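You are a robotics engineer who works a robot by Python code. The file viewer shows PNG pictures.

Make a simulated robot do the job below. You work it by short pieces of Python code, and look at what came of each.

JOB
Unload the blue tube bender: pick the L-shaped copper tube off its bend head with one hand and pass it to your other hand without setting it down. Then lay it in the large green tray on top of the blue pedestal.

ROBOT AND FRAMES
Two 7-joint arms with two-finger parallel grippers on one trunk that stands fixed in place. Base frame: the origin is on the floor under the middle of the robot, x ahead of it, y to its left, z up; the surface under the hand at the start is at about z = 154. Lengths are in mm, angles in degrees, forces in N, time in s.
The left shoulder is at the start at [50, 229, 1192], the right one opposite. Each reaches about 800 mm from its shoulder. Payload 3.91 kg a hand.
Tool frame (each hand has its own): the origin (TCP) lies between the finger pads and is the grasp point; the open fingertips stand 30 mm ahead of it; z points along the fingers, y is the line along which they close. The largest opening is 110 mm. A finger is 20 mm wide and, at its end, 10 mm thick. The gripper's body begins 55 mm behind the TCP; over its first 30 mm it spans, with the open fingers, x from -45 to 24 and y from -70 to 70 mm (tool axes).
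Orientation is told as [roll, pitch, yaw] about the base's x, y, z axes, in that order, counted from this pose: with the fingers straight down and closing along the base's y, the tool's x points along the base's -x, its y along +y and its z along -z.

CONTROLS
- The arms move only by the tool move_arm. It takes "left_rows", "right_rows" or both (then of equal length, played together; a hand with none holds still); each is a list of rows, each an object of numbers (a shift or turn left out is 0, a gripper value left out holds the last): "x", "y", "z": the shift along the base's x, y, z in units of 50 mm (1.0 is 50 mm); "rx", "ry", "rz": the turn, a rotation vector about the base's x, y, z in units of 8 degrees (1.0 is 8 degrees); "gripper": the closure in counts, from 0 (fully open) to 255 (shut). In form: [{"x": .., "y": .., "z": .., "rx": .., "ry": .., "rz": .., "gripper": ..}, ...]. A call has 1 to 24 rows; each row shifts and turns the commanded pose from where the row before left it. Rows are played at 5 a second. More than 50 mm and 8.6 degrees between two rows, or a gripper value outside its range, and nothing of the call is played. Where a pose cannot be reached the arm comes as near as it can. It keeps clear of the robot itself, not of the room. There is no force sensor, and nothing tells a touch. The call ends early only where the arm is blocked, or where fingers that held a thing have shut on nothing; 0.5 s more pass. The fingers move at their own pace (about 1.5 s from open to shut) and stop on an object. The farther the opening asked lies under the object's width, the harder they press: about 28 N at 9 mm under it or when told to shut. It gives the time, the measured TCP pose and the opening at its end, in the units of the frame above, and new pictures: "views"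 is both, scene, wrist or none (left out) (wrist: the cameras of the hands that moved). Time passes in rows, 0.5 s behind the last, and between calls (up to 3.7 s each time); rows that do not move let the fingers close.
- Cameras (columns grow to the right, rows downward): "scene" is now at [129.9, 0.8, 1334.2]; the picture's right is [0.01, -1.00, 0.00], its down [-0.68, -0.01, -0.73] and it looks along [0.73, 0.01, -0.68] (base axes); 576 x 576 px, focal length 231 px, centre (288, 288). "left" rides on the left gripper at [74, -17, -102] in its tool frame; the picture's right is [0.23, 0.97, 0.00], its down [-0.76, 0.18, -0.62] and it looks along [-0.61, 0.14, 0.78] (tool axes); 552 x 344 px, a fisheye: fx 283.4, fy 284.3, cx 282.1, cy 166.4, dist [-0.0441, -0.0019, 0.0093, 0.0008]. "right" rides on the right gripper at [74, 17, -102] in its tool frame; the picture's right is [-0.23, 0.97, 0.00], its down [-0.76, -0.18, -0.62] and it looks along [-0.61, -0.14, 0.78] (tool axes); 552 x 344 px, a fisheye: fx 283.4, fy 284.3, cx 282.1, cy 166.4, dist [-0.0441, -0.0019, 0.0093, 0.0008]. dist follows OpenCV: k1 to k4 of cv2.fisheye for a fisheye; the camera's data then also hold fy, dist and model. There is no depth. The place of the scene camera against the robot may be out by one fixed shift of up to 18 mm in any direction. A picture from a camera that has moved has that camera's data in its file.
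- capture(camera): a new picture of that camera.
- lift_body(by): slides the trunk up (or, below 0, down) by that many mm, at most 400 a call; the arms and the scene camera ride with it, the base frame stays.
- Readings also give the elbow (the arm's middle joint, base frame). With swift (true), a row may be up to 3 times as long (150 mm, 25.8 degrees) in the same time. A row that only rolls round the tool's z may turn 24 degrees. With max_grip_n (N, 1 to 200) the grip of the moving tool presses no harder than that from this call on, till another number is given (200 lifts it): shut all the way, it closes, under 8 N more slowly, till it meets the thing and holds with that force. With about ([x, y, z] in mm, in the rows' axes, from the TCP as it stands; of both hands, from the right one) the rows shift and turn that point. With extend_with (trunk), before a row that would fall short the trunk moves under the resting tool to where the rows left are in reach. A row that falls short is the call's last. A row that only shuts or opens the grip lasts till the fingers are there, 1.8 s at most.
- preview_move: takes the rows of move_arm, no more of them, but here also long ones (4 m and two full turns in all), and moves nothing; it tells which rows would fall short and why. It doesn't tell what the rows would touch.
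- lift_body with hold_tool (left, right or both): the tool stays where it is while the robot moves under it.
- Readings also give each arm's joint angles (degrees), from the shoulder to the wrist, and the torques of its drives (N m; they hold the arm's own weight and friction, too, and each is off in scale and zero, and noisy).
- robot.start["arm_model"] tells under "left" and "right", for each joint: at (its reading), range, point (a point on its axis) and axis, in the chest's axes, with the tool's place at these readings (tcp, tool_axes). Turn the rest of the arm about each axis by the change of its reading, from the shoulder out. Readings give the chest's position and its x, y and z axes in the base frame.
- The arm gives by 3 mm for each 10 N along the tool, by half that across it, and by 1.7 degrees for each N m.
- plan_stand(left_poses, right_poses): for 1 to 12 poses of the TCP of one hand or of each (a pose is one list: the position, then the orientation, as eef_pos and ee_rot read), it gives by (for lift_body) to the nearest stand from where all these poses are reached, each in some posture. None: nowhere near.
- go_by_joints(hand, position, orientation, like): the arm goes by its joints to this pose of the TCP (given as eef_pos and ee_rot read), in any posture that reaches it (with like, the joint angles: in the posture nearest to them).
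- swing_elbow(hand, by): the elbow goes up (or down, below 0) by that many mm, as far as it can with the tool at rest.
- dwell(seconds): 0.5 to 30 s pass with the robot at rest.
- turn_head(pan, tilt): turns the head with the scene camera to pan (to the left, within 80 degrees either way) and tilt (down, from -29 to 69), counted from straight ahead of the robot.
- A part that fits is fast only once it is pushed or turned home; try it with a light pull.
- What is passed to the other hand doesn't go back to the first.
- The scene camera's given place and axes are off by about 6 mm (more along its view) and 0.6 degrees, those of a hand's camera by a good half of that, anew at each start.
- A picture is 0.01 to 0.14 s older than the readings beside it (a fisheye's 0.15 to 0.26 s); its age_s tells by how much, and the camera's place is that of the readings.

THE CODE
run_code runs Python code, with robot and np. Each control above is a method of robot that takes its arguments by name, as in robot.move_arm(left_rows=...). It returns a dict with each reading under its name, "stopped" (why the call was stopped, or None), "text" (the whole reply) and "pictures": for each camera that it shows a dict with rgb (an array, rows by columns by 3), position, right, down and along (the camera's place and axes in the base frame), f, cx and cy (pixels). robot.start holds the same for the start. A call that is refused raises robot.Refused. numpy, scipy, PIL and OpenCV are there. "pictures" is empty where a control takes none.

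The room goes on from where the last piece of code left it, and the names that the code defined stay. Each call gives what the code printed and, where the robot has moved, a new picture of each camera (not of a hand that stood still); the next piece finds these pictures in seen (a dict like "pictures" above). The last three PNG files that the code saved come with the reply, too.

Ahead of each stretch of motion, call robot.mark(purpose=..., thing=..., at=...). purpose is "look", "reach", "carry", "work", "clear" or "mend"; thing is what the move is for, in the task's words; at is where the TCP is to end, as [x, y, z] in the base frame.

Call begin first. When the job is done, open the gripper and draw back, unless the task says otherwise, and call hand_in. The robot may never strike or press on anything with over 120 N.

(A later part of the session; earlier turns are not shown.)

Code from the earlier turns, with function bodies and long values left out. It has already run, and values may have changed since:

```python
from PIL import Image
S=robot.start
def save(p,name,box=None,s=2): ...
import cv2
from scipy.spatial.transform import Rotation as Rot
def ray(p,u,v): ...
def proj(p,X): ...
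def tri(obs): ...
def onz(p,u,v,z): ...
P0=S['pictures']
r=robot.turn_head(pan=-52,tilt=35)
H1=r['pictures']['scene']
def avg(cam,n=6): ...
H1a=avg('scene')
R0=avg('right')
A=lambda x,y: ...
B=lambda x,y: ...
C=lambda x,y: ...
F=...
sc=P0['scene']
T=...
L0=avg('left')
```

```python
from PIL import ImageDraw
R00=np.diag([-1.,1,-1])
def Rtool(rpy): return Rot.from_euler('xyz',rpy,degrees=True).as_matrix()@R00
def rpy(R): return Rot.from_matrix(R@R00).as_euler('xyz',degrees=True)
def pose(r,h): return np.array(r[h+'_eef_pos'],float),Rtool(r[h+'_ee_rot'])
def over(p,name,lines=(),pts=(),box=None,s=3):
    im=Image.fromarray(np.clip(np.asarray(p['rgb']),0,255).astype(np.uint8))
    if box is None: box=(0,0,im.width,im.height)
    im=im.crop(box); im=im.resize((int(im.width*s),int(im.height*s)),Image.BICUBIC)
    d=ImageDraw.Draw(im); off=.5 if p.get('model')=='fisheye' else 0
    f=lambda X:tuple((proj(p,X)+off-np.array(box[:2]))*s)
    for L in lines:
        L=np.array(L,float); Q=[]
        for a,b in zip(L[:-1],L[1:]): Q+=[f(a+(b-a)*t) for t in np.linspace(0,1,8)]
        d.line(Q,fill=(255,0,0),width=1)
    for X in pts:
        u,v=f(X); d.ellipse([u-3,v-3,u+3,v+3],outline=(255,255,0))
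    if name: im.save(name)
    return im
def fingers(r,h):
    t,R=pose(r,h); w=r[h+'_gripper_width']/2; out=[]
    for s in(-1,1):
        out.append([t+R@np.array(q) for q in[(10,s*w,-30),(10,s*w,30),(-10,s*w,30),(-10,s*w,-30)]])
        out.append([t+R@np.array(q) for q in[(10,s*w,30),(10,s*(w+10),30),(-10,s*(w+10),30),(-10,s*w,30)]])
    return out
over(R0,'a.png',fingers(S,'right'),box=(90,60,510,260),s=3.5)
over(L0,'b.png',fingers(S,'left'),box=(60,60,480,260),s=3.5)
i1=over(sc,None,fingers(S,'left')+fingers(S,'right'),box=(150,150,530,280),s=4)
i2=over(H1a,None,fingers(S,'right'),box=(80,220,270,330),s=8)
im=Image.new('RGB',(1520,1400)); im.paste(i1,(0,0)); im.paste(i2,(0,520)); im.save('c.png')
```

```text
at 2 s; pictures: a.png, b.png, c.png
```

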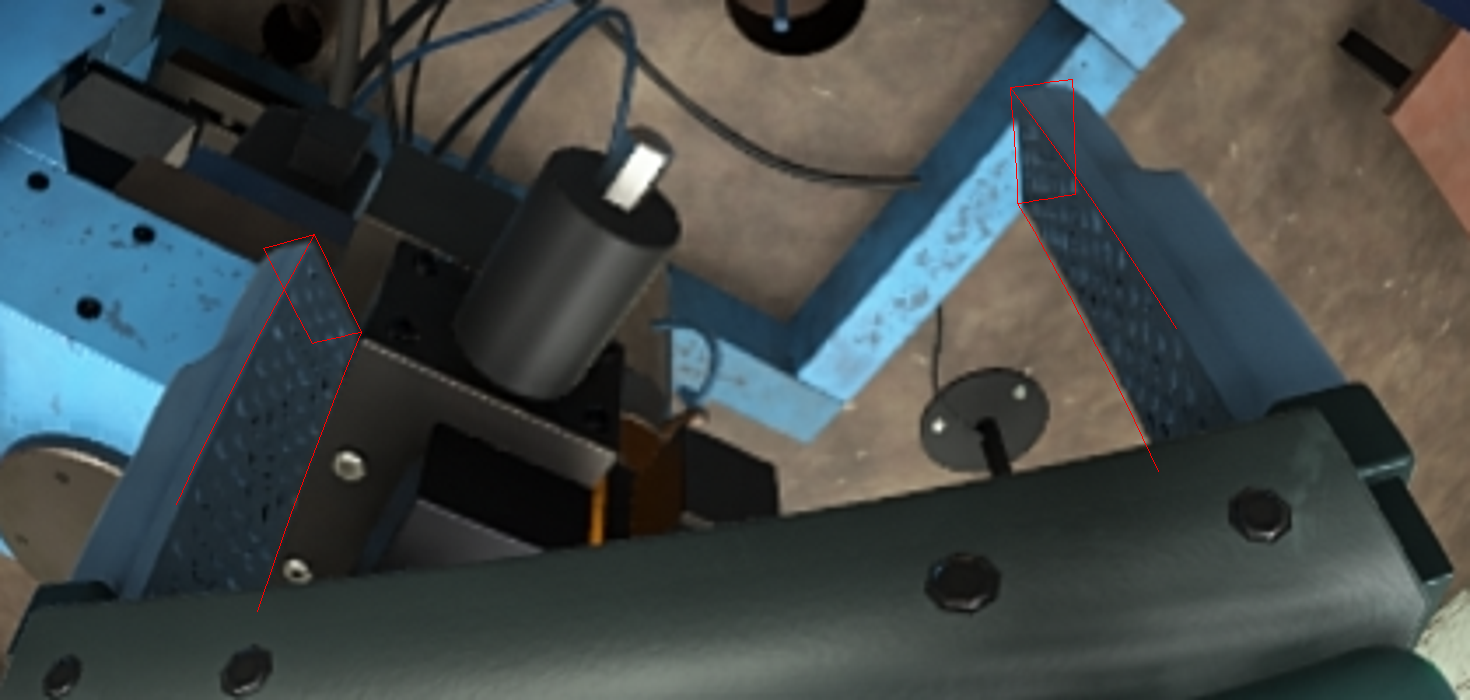

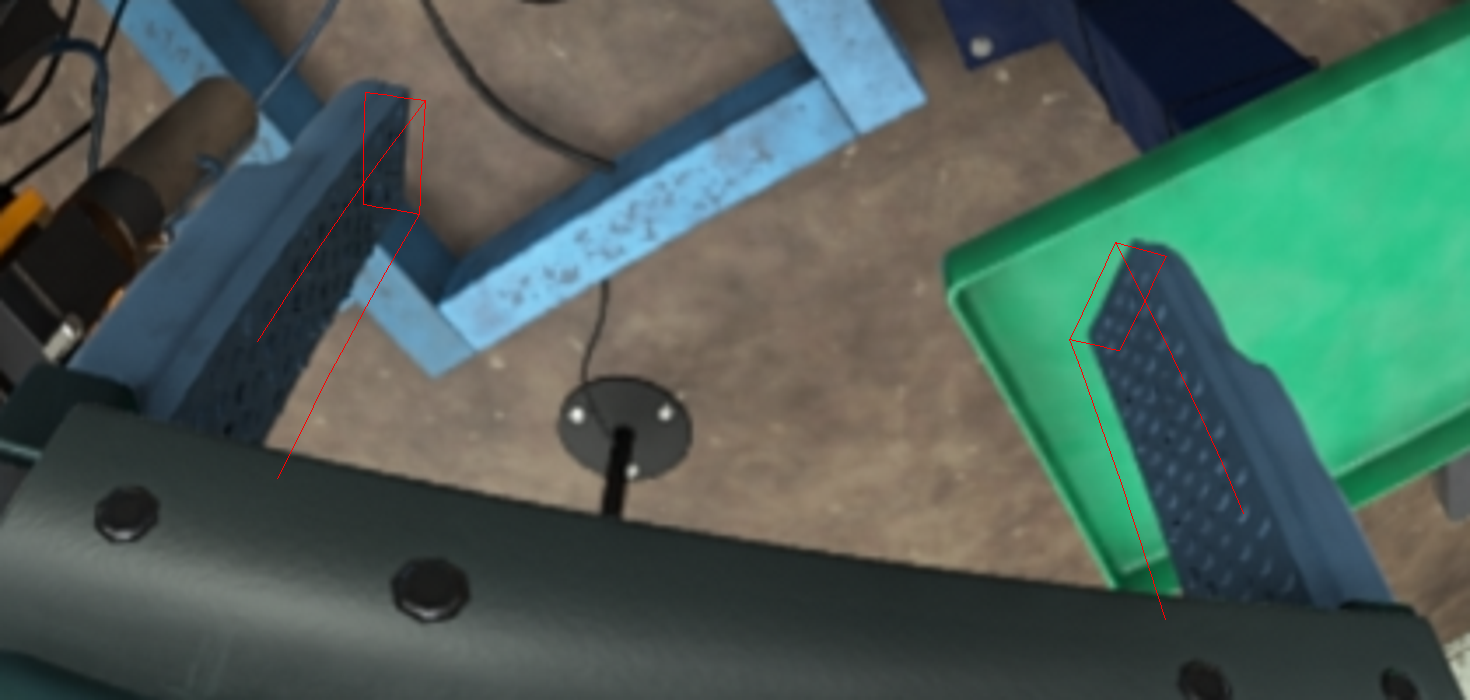

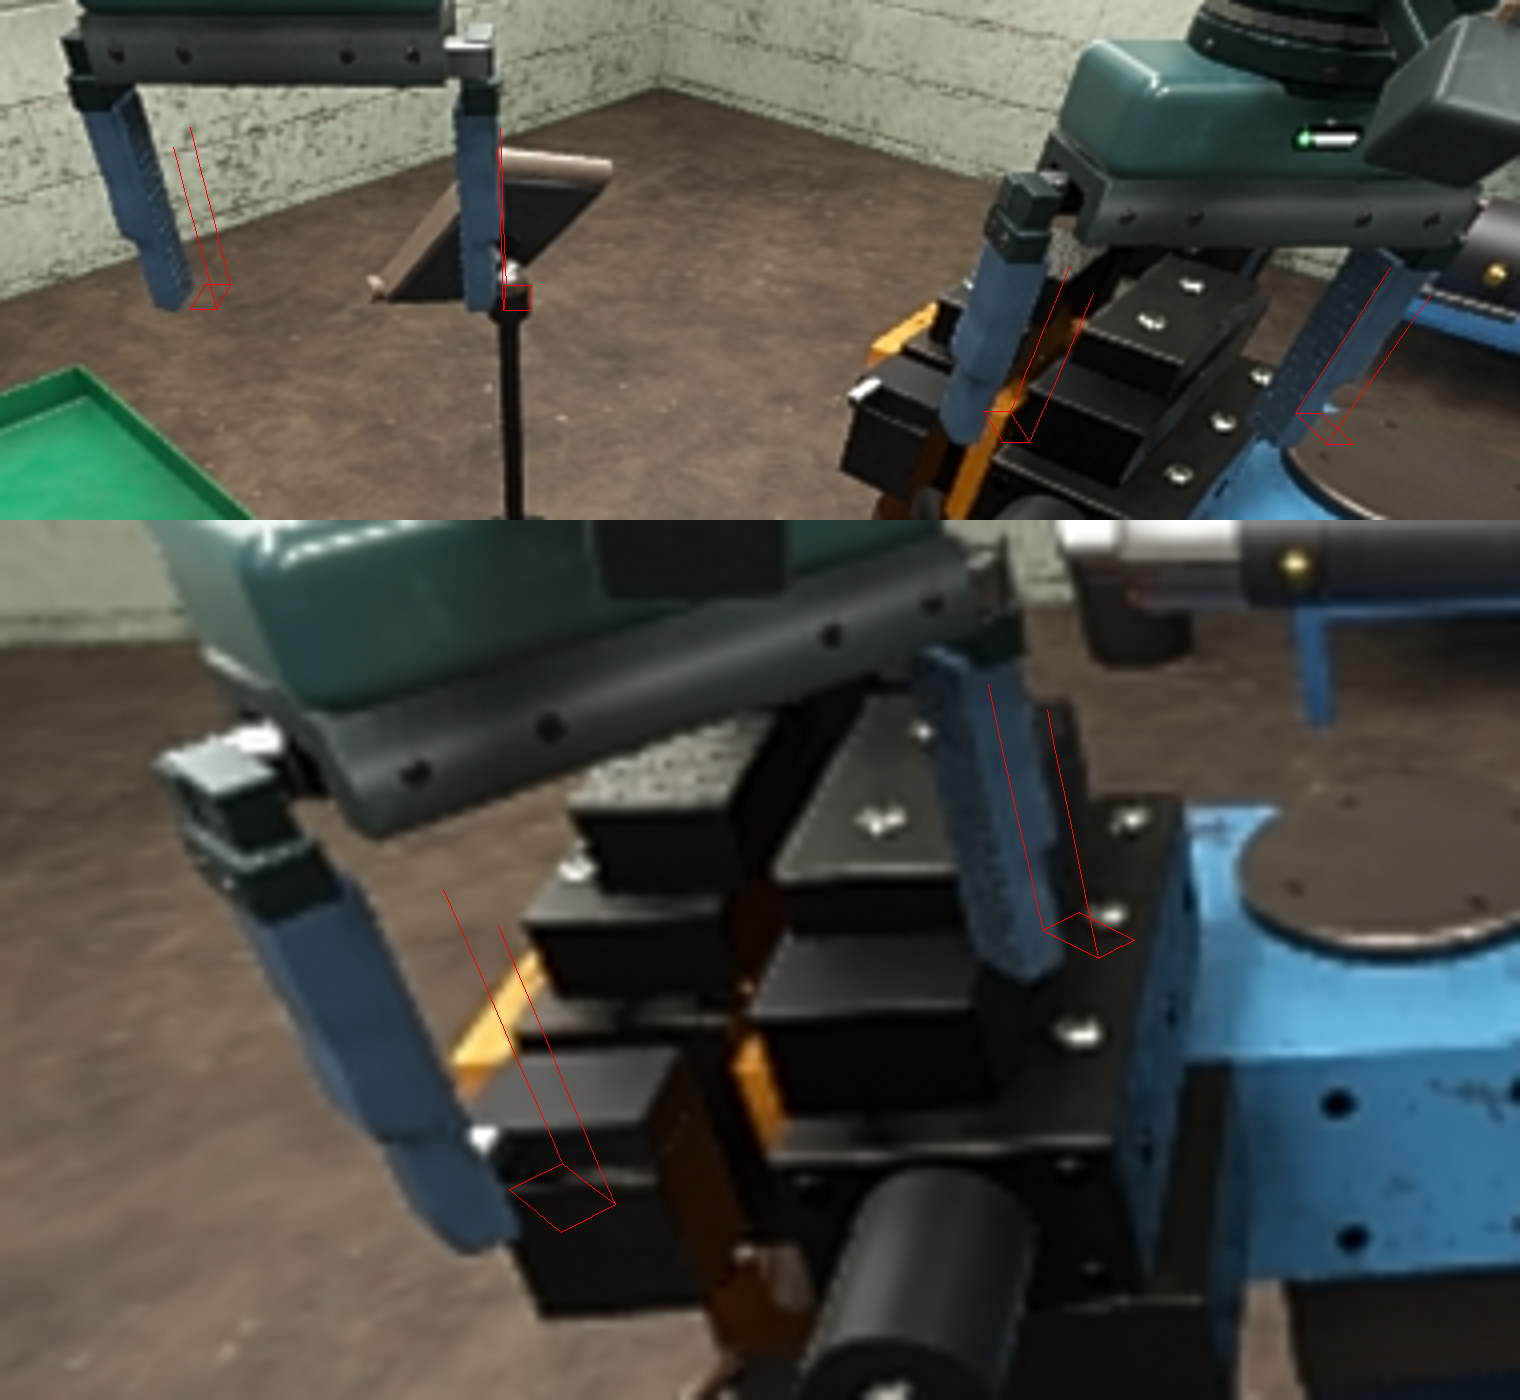

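```python
from scipy.optimize import least_squares
sc['cam']='scene';H1['cam']='scene';H1a['cam']='scene';R0['cam']='right';L0['cam']='left'
CI={'scene':0,'right':6,'left':12}
def corr(p,x):
    q=dict(p); i=CI[p['cam']]
    M=np.array([p['right'],p['down'],p['along']]).T
    U,_,Vt=np.linalg.svd(M); M=U@Vt
    q['position']=np.array(p['position'])+M@x[i:i+3]+(x[18:21] if p['cam']=='scene' else 0)
    M2=M@Rot.from_rotvec(np.radians(x[i+3:i+6])).as_matrix()
    q['right'],q['down'],q['along']=M2.T
    return q
s0=lambda x,y:(sc,x/2,y/2); s1=lambda x,y:(H1,x/2,y/2)
r0=lambda x,y:(R0,x/2.5-.5,y/2.5-.5); l0=lambda x,y:(L0,x/2.5-.5,y/2.5-.5)
rr=lambda x,y:(R0,90+x/3.5-.5,60+y/3.5-.5); ll=lambda x,y:(L0,60+x/3.5-.5,60+y/3.5-.5)
c0=lambda x,y:(sc,150+x/4,150+y/4); c1=lambda x,y:(H1,80+x/8,220+(y-520)/8)
ta=lambda x,y:(sc,x/5,220+y/5); tb=lambda x,y:(L0,310+x/5-.5,20+y/5-.5)
G=dict(F)
G.update({'sb1':[s0(542,584),ll(665,412),rr(1019,392),s1(135,818)],
'sb2':[s0(578,578),ll(577,414),rr(938,426),s1(191,772)],
'pb1':[s0(423,758),tb(151,267),r0(1077,114)],
'pb2':[s0(464,834),tb(52,22),r0(995,18)],
'pb3':[s0(366,906),l0(932,17)],
'ph1':[s0(689,814),r0(685,79),s1(461,896),l0(466,15)],
'ph2':[s0(723,840),r0(632,58),s1(501,886)],
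'ph3':[s0(766,879),r0(570,27),s1(549,879)],
'ph4':[s0(656,856),r0(730,13),s1(456,968)],
'fc':[s0(447,720),r0(1071,163),l0(811,221),s1(60,1144)],
'bolt1':[c0(1179,473),c1(1078,1031),rr(349,465)],
'bolt2':[c0(1223,421),c1(1109,915),rr(297,571)],
't1':[ta(1071,301),tb(106,621)],
't2':[ta(58,824),tb(1091,143)],
't3':[ta(16,425),tb(1101,692)],
't3f':[ta(68,461),tb(1067,651)],
't4f':[ta(860,146),tb(355,1016)],
})
tR,RR=pose(S,'right'); tL,RL=pose(S,'left')
K=[] # (world point, obs)
def kn(t,R,q,o): K.append((t+R@np.array(q,float),o))
kn(tR,RR,(10,-55,30),rr(311,240));kn(tR,RR,(-10,-55,30),rr(360,333));kn(tR,RR,(10,55,30),rr(1014,90));kn(tR,RR,(-10,55,30),rr(1021,203))
kn(tL,RL,(10,-55,30),ll(410,88));kn(tL,RL,(-10,-55,30),ll(404,208));kn(tL,RL,(10,55,30),tb(371,541));kn(tL,RL,(-10,55,30),tb(304,679))
kn(tL,RL,(10,55,30),c0(178,310));kn(tL,RL,(-10,55,30),c0(193,286));kn(tL,RL,(10,-55,30),c0(467,311))
kn(tR,RR,(10,-55,30),c0(1284,449));kn(tR,RR,(10,55,30),c0(977,443))
kn(tR,RR,(10,-55,30),c1(1030,984));kn(tR,RR,(-10,-55,30),c1(978,955));kn(tR,RR,(10,55,30),c1(521,1236))
# bolts on the gripper body, same place in both tools
TB={'b0':[(tR,RR,rr(62,676)),(tL,RL,ll(127,513)),(tL,RL,c0(413,56)),(tR,RR,c0(1432,219)),(tR,RR,c1(932,604))],
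'b1':[(tR,RR,rr(246,671)),(tL,RL,ll(429,589)),(tL,RL,c0(346,56)),(tR,RR,c0(1364,219)),(tR,RR,c1(831,635))],
'b2':[(tR,RR,rr(962,582)),(tL,RL,ll(1204,685)),(tL,RL,c0(183,55)),(tR,RR,c0(1195,218)),(tR,RR,c1(549,728))],
'b3':[(tR,RR,rr(1260,514)),(tL,RL,ll(1399,690)),(tL,RL,c0(117,54)),(tR,RR,c0(1128,217)),(tR,RR,c1(417,773))]}
def bundle(verbose=True):
    names=list(G); tn=list(TB)
    X0=np.array([tri(G[n])[0] for n in names]+[[22,y,-65] for y in(-48,-26,26,48)])
    sig=np.array([4,4,8,.5,.5,.5]+[2.5,2.5,5,.3,.3,.3]*2+[10,10,10])
    def res(x):
        c={}
        def cp(p):
            if id(p) not in c: c[id(p)]=corr(p,x)
            return c[id(p)]
        X=x[21:].reshape(-1,3); out=[x[:21]/sig]
        for n,Xi in zip(names,X):
            for p,u,v in G[n]: out.append((proj(cp(p),Xi)-(u,v))/.5)
        for n,Xi in zip(tn,X[len(names):]):
            for t,R,(p,u,v) in TB[n]: out.append((proj(cp(p),t+R@Xi)-(u,v))/.8)
        for Xi,(p,u,v) in K: out.append((proj(cp(p),Xi)-(u,v))/.8)
        return np.concatenate(out)
    s=least_squares(res,np.r_[np.zeros(21),X0.ravel()],loss='soft_l1',x_scale='jac')
    X=s.x[21:].reshape(-1,3); W=dict(zip(names+tn,X))
    sd=np.sqrt(np.diag(np.linalg.inv(s.jac.T@s.jac)))
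    if verbose:
        print('rms',np.sqrt(np.mean(s.fun**2))); print(np.round(s.x[:21],2).tolist())
        for i,n in enumerate(names): print(n,W[n],sd[21+3*i:24+3*i],[round(float(np.linalg.norm(proj(corr(p,s.x),W[n])-(u,v))),1) for p,u,v in G[n]])
        for n in tn: print(n,W[n])
        print([round(float(np.linalg.norm(proj(corr(p,s.x),Xi)-(u,v))),1) for Xi,(p,u,v) in K])
    return s.x[:21],W
cal,W=bundle()
```

```text
rms 0.4308029502106704
[2.85, -0.31, -0.46, 0.05, 0.34, -0.15, -0.32, -1.51, 1.33, -0.33, 0.08, 0.13, -0.75, 0.55, 7.68, 0.17, 0.08, 0.08, -2.63, -10.73, 1.15]
short end [ 463.4 -663.7  916.2] [2.7 5.3 3.9] [0.1, 0.1, 0.2]
long end [ 645.1 -759.7  916.1] [ 6.9 10.3  6.3] [0.2, 0.2, 0.1]
hole1 [ 472.7 -627.1  885.8] [2.7 5.  4.3] [0.2, 0.1, 0.2]
hole2 [ 529.4 -571.6  885.3] [3.3 4.8 4.6] [0.2, 0.1, 0.2]
hole1b [ 472.6 -626.5  811.9] [2.8 5.  5. ] [0.2, 0.1, 0.2]
hole2b [ 530.3 -572.8  809.4] [3.4 4.9 5.5] [0.2, 0.1, 0.2]
disc h1 [ 605.2 -626.8  926.3] [5.3 7.  5.3] [0.1, 0.2, 0.2]
disc h2 [ 646.6 -702.6  927.3] [6.8 9.3 6.1] [0.1, 0.1, 0.1]
block near corner [ 430.5 -649.7  955.7] [2.3 5.6 4.1] [0.1, 0.1]
block far corner [ 612.6 -830.6  959.1] [ 6.2 11.4  5.8] [0.0, 0.0]
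block hole [ 413.2 -658.9  930. ] [2.1 5.6 4.3] [0.1, 0.0]
sb1 [1488.1  124.1   32.1] [21.5  4.9 21.1] [0.3, 0.3, 0.3, 0.2]
sb2 [1533.   -23.9   26.8] [22.3  4.  21.2] [0.3, 0.2, 0.4, 0.2]
pb1 [761.7 432.2  16.3] [ 6.8  6.5 15.3] [0.2, 0.3, 0.1]
pb2 [557.2 273.9  14.1] [ 4.4  4.3 14.1] [0.3, 0.2, 0.2]
pb3 [397.6 475.8  22.9] [ 3.7  7.  18.5] [0.0, 0.0]
ph1 [ 559.3 -291.6  159.3] [ 3.8  2.7 10.6] [0.3, 0.3, 0.2, 0.1]
ph2 [ 505.9 -363.3  149.2] [ 4.3  3.6 13.9] [0.2, 0.2, 0.2]
ph3 [ 428.4 -442.6  146.8] [ 3.6  4.4 14.4] [0.4, 0.3, 0.3]
ph4 [ 469.2 -200.4  156.6] [ 3.7  2.1 12.5] [0.1, 0.2, 0.2]
fc [812.2 349.8 142.2] [ 7.   4.8 12.5] [0.2, 0.4, 0.3, 0.3]
bolt1 [ 578.5 -397.2  989. ] [3.7 3.  3.7] [0.2, 0.2, 0.2]
bolt2 [ 637.7 -456.5  986.8] [5.8 4.8 4.7] [0.3, 0.2, 0.1]
t1 [626.3 199.  903.3] [3.5 2.1 4.7] [0.3, 0.1]
t2 [321.  507.6 902.1] [1.7 3.5 3.1] [0.2, 0.2]
t3 [530.  718.3 897.9] [4.4 9.4 6.2] [0.4, 0.7]
t3f [526.2 707.4 873.6] [3.4 7.3 4.9] [0.1, 0.2]
t4f [823.6 402.3 877.1] [9.9 7.3 8.2] [0.3, 0.2]
b0 [ 22.9 -45.5 -62.6]
b1 [ 22.8 -24.9 -62.6]
b2 [ 22.9  25.1 -62.6]
b3 [ 22.8  45.6 -62.7]
[0.5, 0.9, 0.2, 0.8, 0.6, 0.7, 0.9, 0.8, 0.4, 0.4, 0.7, 2.4, 1.5, 0.5, 0.8, 0.3]
at 2 s; pictures: none, as the robot has not moved
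```

```python
def projv(p,X):
    d=X-np.array(p['position']); x,y,z=d@p['right'],d@p['down'],d@p['along']
    if p.get('model')=='fisheye':
        r=np.hypot(x,y); th=np.arctan2(r,z); k=p['dist']
        rd=th*(1+k[0]*th**2+k[1]*th**4+k[2]*th**6+k[3]*th**8)
        return p['cx']+p['f']*rd*x/r,p['cy']+p['fy']*rd*y/r
    return p['cx']+p['f']*x/z-.5,p['cy']+p['f']*y/z-.5
def top(p,z,x0,x1,y0,y1,s=3,grid=50):
    xs=np.arange(x1,x0,-1/s); ys=np.arange(y1,y0,-1/s)
    Y,X=np.meshgrid(ys,xs); P=np.stack([X,Y,np.full_like(X,z)],-1)
    u,v=projv(p,P)
    im=Image.fromarray(cv2.remap(np.clip(p['rgb'],0,255).astype(np.uint8),u.astype(np.float32),v.astype(np.float32),cv2.INTER_CUBIC))
    d=ImageDraw.Draw(im)
    for x in range(int(np.ceil(x0/grid)*grid),x1,grid):
        d.line([(0,(x1-x)*s),(im.width,(x1-x)*s)],fill=(255,255,0)); d.text((2,(x1-x)*s),str(x))
    for y in range(int(np.ceil(y0/grid)*grid),y1,grid):
        d.line([((y1-y)*s,0),((y1-y)*s,im.height)],fill=(255,255,0)); d.text(((y1-y)*s+2,2),str(y))
    return im
top(corr(R0,cal),916,400,720,-850,-520).save('a.png')
top(corr(H1a,cal),916,400,720,-850,-520).save('b.png')
# spindle brass nipple
print('nipple',tri([(corr(sc,cal),150+1495/4,150+272/4),(corr(H1,cal),80+1295/8,220+(565-520)/8)]))
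print('clamp bolt',tri([(corr(sc,cal),150+1151/4,150+321/4),(corr(H1,cal),80+880/8,220+(820-520)/8)]))
for u,v in [(600,180),(810,185),(690,258),(960,560),(860,400)]:
    o,d=ray(corr(H1,cal),u/2,v/2); print(u,v,[o+d*k for k in(500,800,1100)])
```

```text
nipple (array([ 673.6, -600.5, 1076.5]), [0.1, 0.1])
clamp bolt (array([ 641. , -378.3, 1058.2]), [0.1, 0.1])
600 180 [array([ 379.4, -502.3, 1399.1]), array([ 552.8, -745.3, 1428.6]), array([ 726.2, -988.3, 1458.1])]
810 185 [array([ 232.3, -574.6, 1393.9]), array([ 317.5, -861.1, 1420.2]), array([  402.6, -1147.6,  1446.5])]
690 258 [array([ 311.6, -545.6, 1346.9]), array([ 444.3, -814.7, 1345. ]), array([  577. , -1083.7,  1343.2])]
960 560 [array([  34.4, -548.7, 1142.4]), array([   0.9, -819.5, 1017.9]), array([  -32.7, -1090.4,   893.3])]
860 400 [array([ 150.5, -582.5, 1245.7]), array([ 186.5, -873.7, 1183.1]), array([  222.5, -1164.9,  1120.5])]
at 2 s; pictures: a.png, b.png
```

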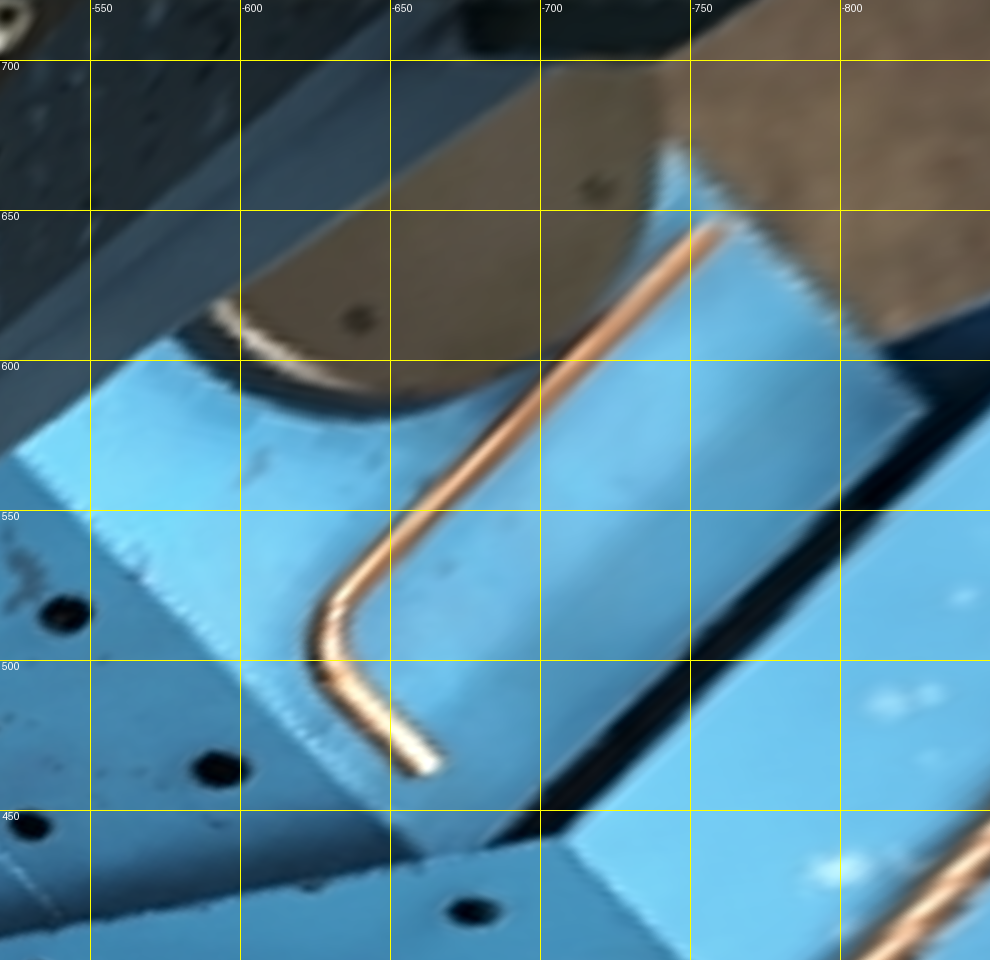

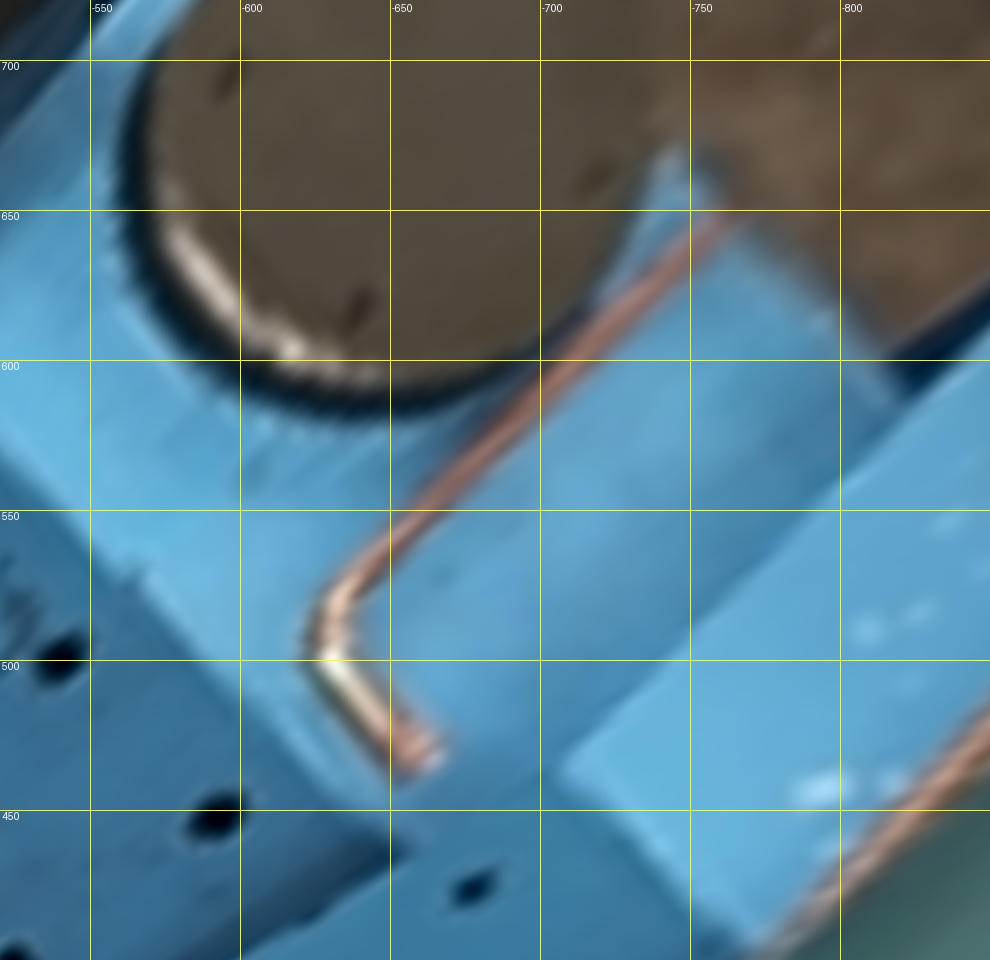

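```python
U=np.array([1,-1,0])/2**.5; V=np.array([1,1,0])/2**.5; Z=np.array([0,0,1.])
# spindle silhouettes -> lines in (u,z)
for nm,(p,u,v) in {'H top':A(300,24),'H bot':A(300,160),'R near':B(200,875),'R far':B(60,1010),'R near2':B(20,770),'R far2':r0(100,655)}.items():
    o,d=ray(corr(p,cal),u,v); print(nm,[ (uu,round(o[2]+d[2]*(uu-o@U)/(d@U))) for uu in(880,910,940,970)])
def Rgrasp(yaw,tilt): return Rot.from_euler('z',yaw,degrees=True).as_matrix()@Rot.from_euler('y',-tilt,degrees=True).as_matrix()@R00
def counts(w): return float(np.clip(255*(1-w/110),0,255))
def ease(n,a=.3):
    t=(np.arange(n)+.5)/n; w=np.minimum(1,np.minimum(t/a,(1-t)/a)); return np.r_[0,np.cumsum(w)/w.sum()]
def torows(P,Rs,g=None):
    rows=[]
    for i in range(1,len(P)):
        d=(P[i]-P[i-1])/50; rv=np.degrees(Rot.from_matrix(Rs[i]@Rs[i-1].T).as_rotvec())/8
        r=dict(zip(['x','y','z','rx','ry','rz'],map(float,np.r_[d,rv])))
        if g is not None and g[i-1] is not None: r['gripper']=float(g[i-1])
        rows.append(r)
    return rows
def bez(cp,s):
    cp=[np.array(c,float) for c in cp]
    while len(cp)>1: cp=[a+(b-a)*s for a,b in zip(cp[:-1],cp[1:])]
    return cp[0]
def path(cp,Ra,Rb,n,g=None,rs=lambda s:s,a=.3):
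    rv=Rot.from_matrix(Rb@Ra.T).as_rotvec(); ss=ease(n,a)
    rows=torows([bez(cp,s) for s in ss],[Rot.from_rotvec(rv*rs(s)).as_matrix()@Ra for s in ss],None if g is None else ([g]*n if np.isscalar(g) else g))
    return rows
def mx(rows): return round(max(np.linalg.norm([r['x'],r['y'],r['z']]) for r in rows)*50,1),round(max(np.linalg.norm([r['rx'],r['ry'],r['rz']]) for r in rows)*8,1)
corner=np.array([506,-621,916.]); gp=corner+42*U
Rg=Rgrasp(-45,20); tg=gp-Rg[:,2]*29; pre=tg-Rg[:,2]*100
print(tg,pre,rpy(Rg))
rows=path([tR,pre],RR,Rg,16,g=counts(36)); print(mx(rows))
print(robot.preview_move(right_rows=rows+path([pre,tg],Rg,Rg,5))['text'])
```

```text
H top [(880, 1123), (910, 1114), (940, 1105), (970, 1096)]
H bot [(880, 1067), (910, 1056), (940, 1044), (970, 1033)]
R near [(880, 1062), (910, 1050), (940, 1038), (970, 1026)]
R far [(880, 1127), (910, 1118), (940, 1110), (970, 1102)]
R near2 [(880, 1067), (910, 1055), (940, 1043), (970, 1031)]
R far2 [(880, 1117), (910, 1108), (940, 1100), (970, 1091)]
[ 528.7 -643.7  943.3] [ 504.5 -619.5 1037.2] [  0. -20. -45.]
(np.float64(37.2), np.float64(4.4))
every row is in reach
at 2 s; pictures: scene
```

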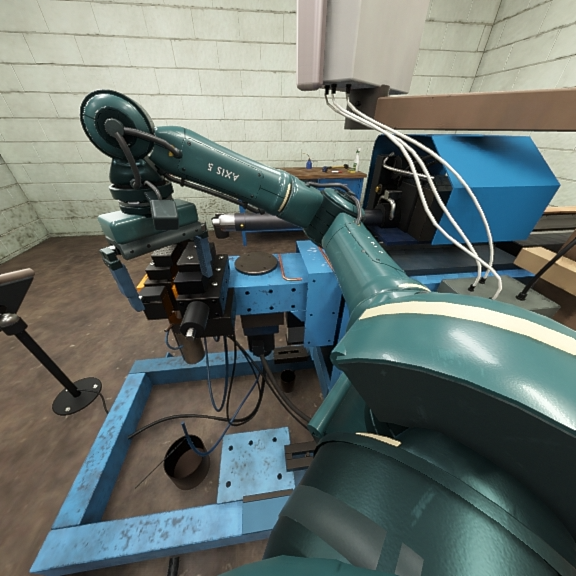

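```python
E=lambda ax,a:Rot.from_euler(ax,a,degrees=True).as_matrix()
ang=lambda Ra,Rb:round(float(np.degrees(Rot.from_matrix(Rb@Ra.T).magnitude())),1)
for tilt in (15,20):
  Rg=Rgrasp(-45,tilt); tg=gp-Rg[:,2]*29; pre=tg-Rg[:,2]*100
  for dn in (0,30,60):
    for hp in ([420,0,1150],):
        hp=np.array(hp,float)
        RhR=E('y',dn)@E('x',90)@Rgrasp(0,tilt); RhL=E('y',dn)@E('x',-90)@Rgrasp(0,0)
        ax=E('y',dn)@np.array([1.,0,0])
        pR=hp-RhR[:,2]*29; pL=hp+ax*48-RhL[:,2]*25
        rows=torows([tR,pre,tg,pre,pR],[RR,Rg,Rg,Rg,RhR])
        a=robot.preview_move(right_rows=rows)['text']
        Rt=Rgrasp(45,0); pt=np.array([550,440,905.])
        rows=torows([tL,pL+[0,70,0],pL,pt+[0,0,100],pt],[RL,RhL,RhL,Rt,Rt])
        b=robot.preview_move(left_rows=rows)['text']
        print(tilt,dn,hp,ang(Rg,RhR),ang(RL,RhL),ang(RhL,Rt),'\n  R',a,'\n  L',b)
```

```text
15 0 [ 420.    0. 1150.] 98.4 90.0 98.4 
  R every row is in reach 
  L every row is in reach
15 30 [ 420.    0. 1150.] 91.0 93.8 91.0 
  R every row is in reach 
  L every row is in reach
15 60 [ 420.    0. 1150.] 91.0 104.5 91.0 
  R every row is in reach 
  L every row is in reach
20 0 [ 420.    0. 1150.] 98.4 90.0 98.4 
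  R every row is in reach 
  L every row is in reach
20 30 [ 420.    0. 1150.] 91.0 93.8 91.0 
  R every row is in reach 
  L every row is in reach
20 60 [ 420.    0. 1150.] 91.0 104.5 91.0 
  R every row is in reach 
  L every row is in reach
at 2 s; pictures: scene
```

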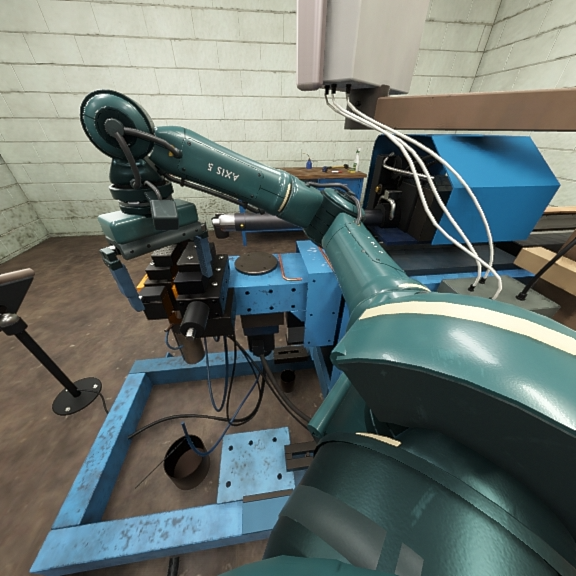

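```python
TILT=17
Rg=Rgrasp(-45,TILT); tg=gp-Rg[:,2]*29; pre=tg-Rg[:,2]*90
rows=path([tR,np.array([470,-560,1130.]),pre],RR,Rg,16,g=counts(38)); print(mx(rows))
robot.mark(purpose="reach",thing="L-shaped copper tube",at=tg.tolist())
r=robot.move_arm(right_rows=rows); print(r['text']); print(pre)
cmdR=(pre.copy(),Rg.copy()); r1=r
R1=avg('right'); R1['cam']='right'; H2=avg('scene'); H2['cam']='scene'
tube=[W['short end'],corner,W['long end']]
over(corr(R1,cal),'a.png',[tube]+fingers(r,'right'),s=3)
over(corr(H2,cal),'b.png',[tube]+fingers(r,'right'),box=(180,130,400,340),s=5)
```

```text
(np.float64(48.0), np.float64(4.3))
time_s: 5.3
left_eef_pos: [462.1, 76.9, 1192.2]
left_ee_rot: [0.0, -0.1, 0.1]
left_gripper_width: 110.0
left_joint angles: [123.6, 22.2, -102.5, 84.6, -59.5, 94.1, -119.9]
left_joint torques: [11.96, 0.04, 4.92, -3.58, 0.17, -0.01, 0.03]
left_elbow: [295.3, 328.0, 1349.4]
right_eef_pos: [510.7, -627.0, 1028.4]
right_ee_rot: [-0.3, -17.1, -44.9]
right_gripper_width: 37.5
right_joint angles: [91.1, 68.8, -87.7, 58.2, -101.3, 79.1, -145.2]
right_joint torques: [11.12, -0.2, 4.85, 0.17, -0.35, -0.02, -0.05]
right_elbow: [179.3, -510.9, 1194.2]
right joints allow a turn about the tool's z of: [310.0, -20.0]
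trunk travel left (down, up): [-412.0, 91.0]
chest position: [0.5, 0.7, 1191.0]
chest axes: [[1.0, 0.0, 0.0], [0.0, 1.0, 0.0], [0.0, 0.0, 1.0]]
head pan, tilt: [-52.1, 35.0]
[ 511.1 -626.1 1029.8]
at 5 s; pictures: scene, right, a.png, b.png
```

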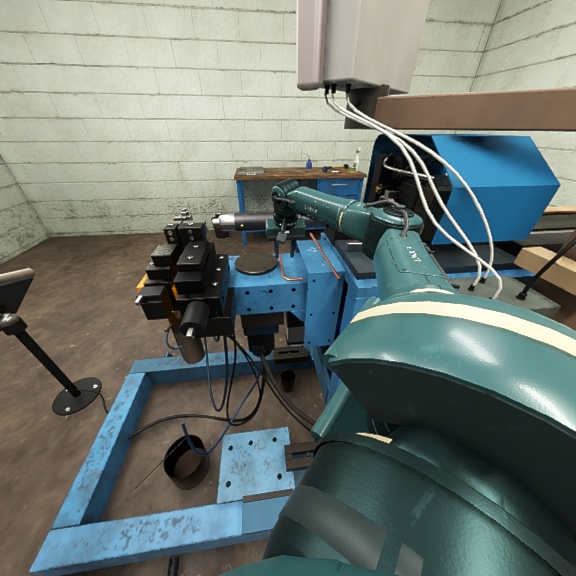

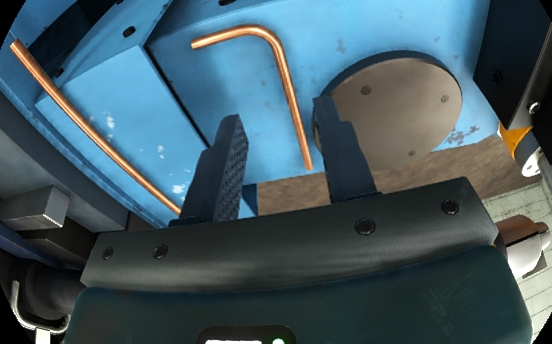

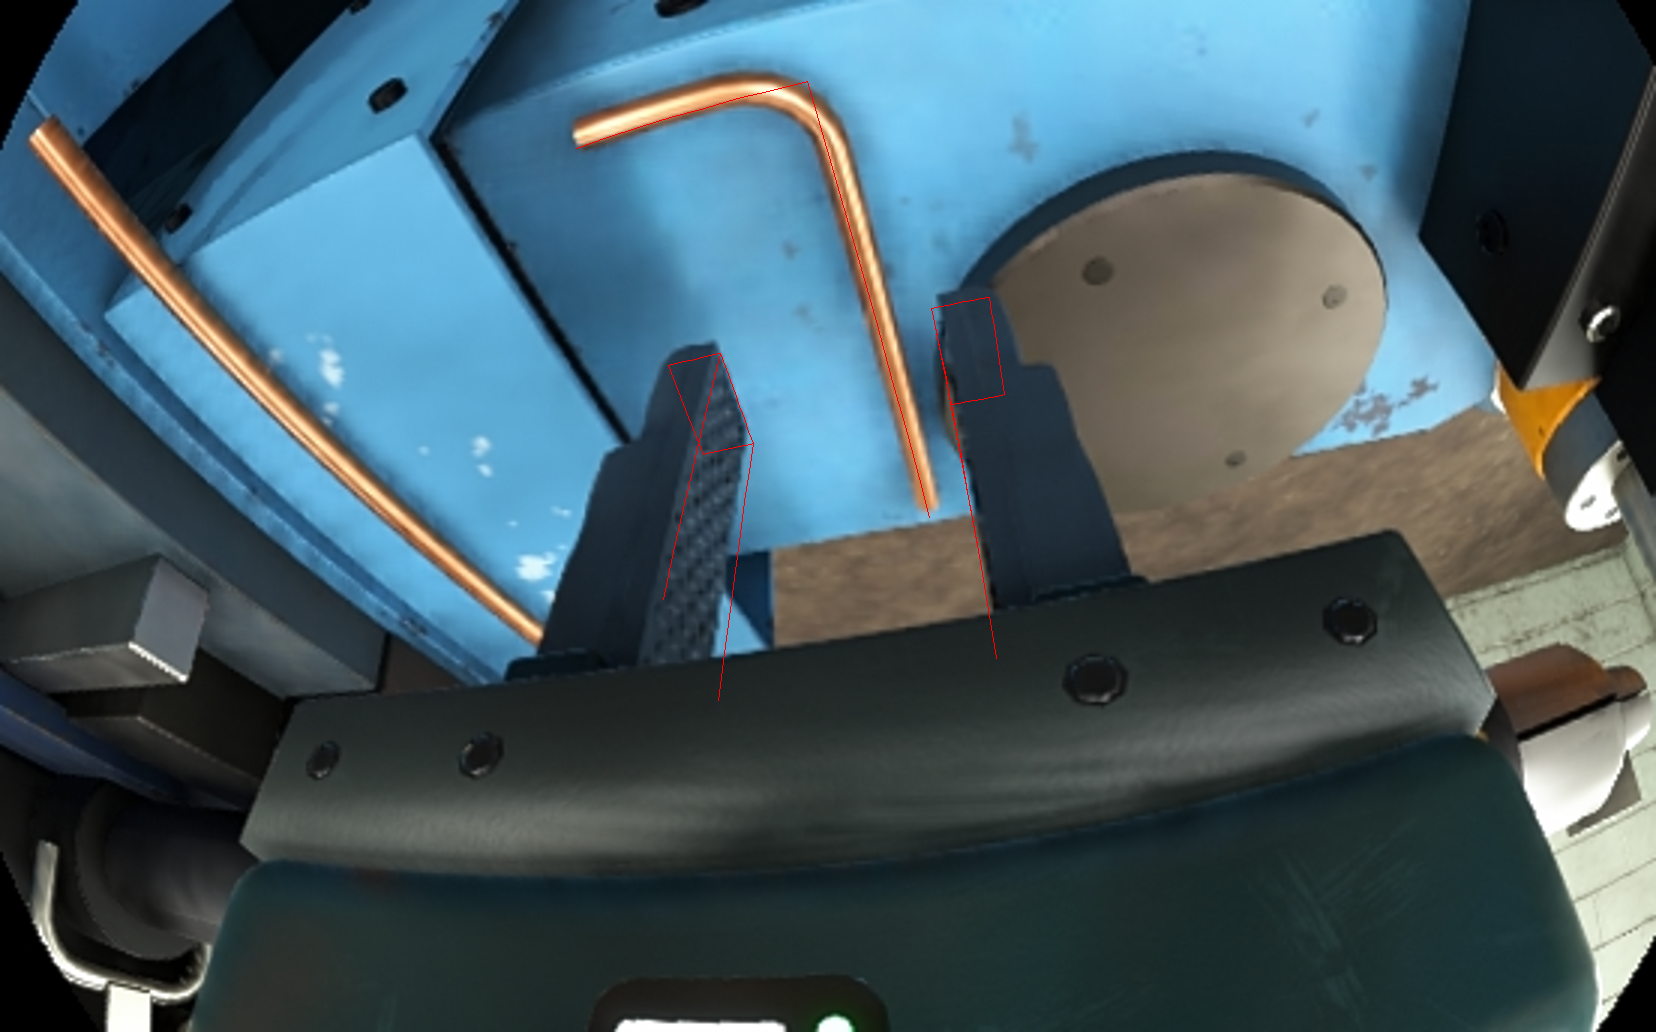

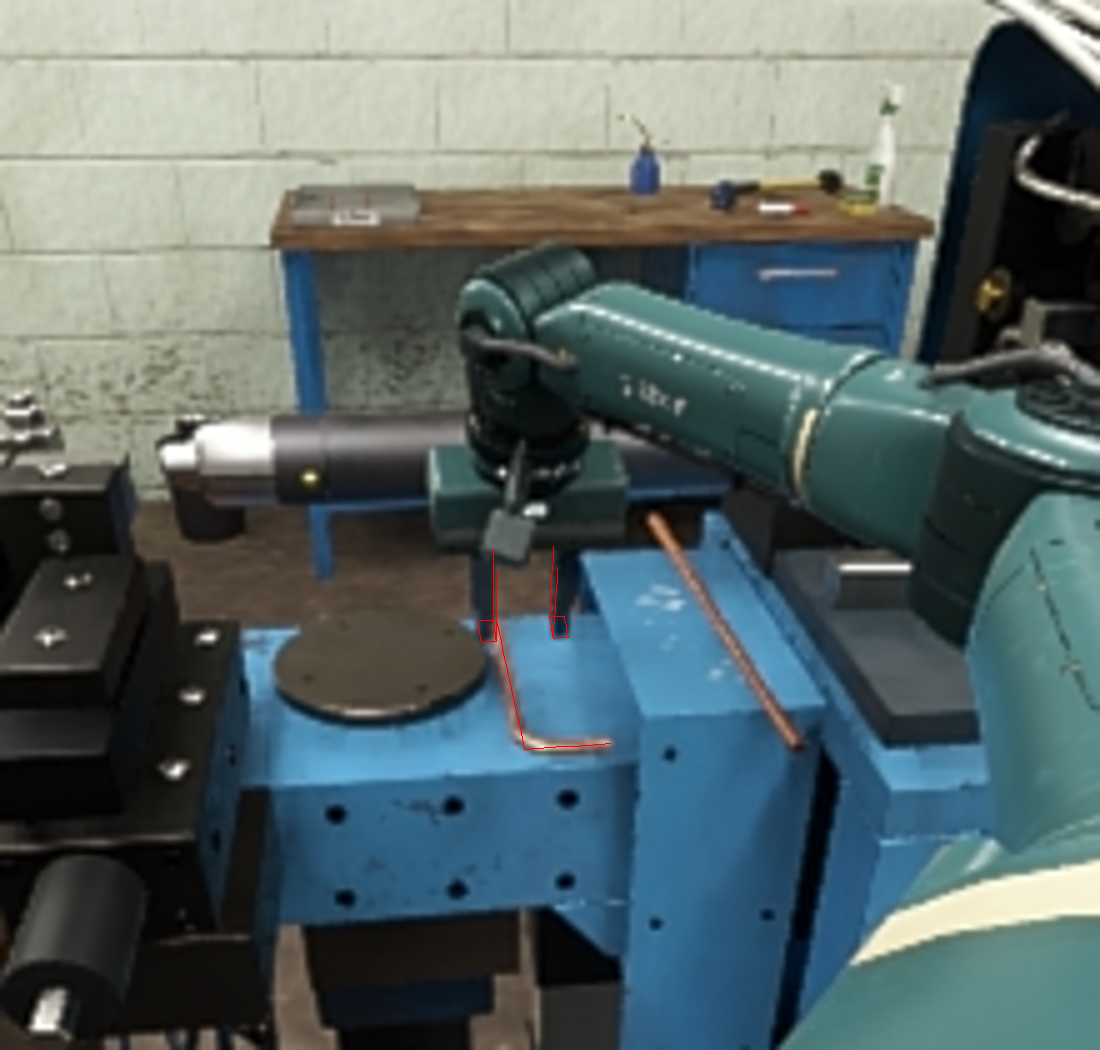

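```python
def intool(p,r,h):
    t,R=pose(r,h); return R.T@(np.array(p['position'])-t), np.round(R.T@np.array([p['right'],p['down'],p['along']]).T,4).tolist()
print(intool(R0,S,'right')); print(intool(P0['right'],S,'right')); print(intool(R1,r1,'right')); print(intool(L0,S,'left'))
over(R1,'a.png',box=(170,0,350,180),s=7)
over(R1,'b.png',box=(310,30,552,200),s=6)
over(R1,'c.png',box=(0,0,200,150),s=6)
```

```text
(array([  71. ,   18.7, -101.3]), [[-0.2276, -0.7613, -0.6071], [0.9737, -0.1775, -0.1424], [0.0006, -0.6237, 0.7817]])
(array([  71. ,   18.7, -101.3]), [[-0.2276, -0.7613, -0.6071], [0.9737, -0.1775, -0.1425], [0.0007, -0.6237, 0.7817]])
(array([  74.2,   18.9, -102.1]), [[-0.2268, -0.7626, -0.6059], [0.9739, -0.1782, -0.1403], [-0.001, -0.6219, 0.7831]])
(array([  73.8,  -15.6, -102.1]), [[0.2269, -0.7617, -0.6069], [0.9739, 0.178, 0.1409], [0.0006, -0.623, 0.7823]])
at 5 s; pictures: a.png, b.png, c.png
```

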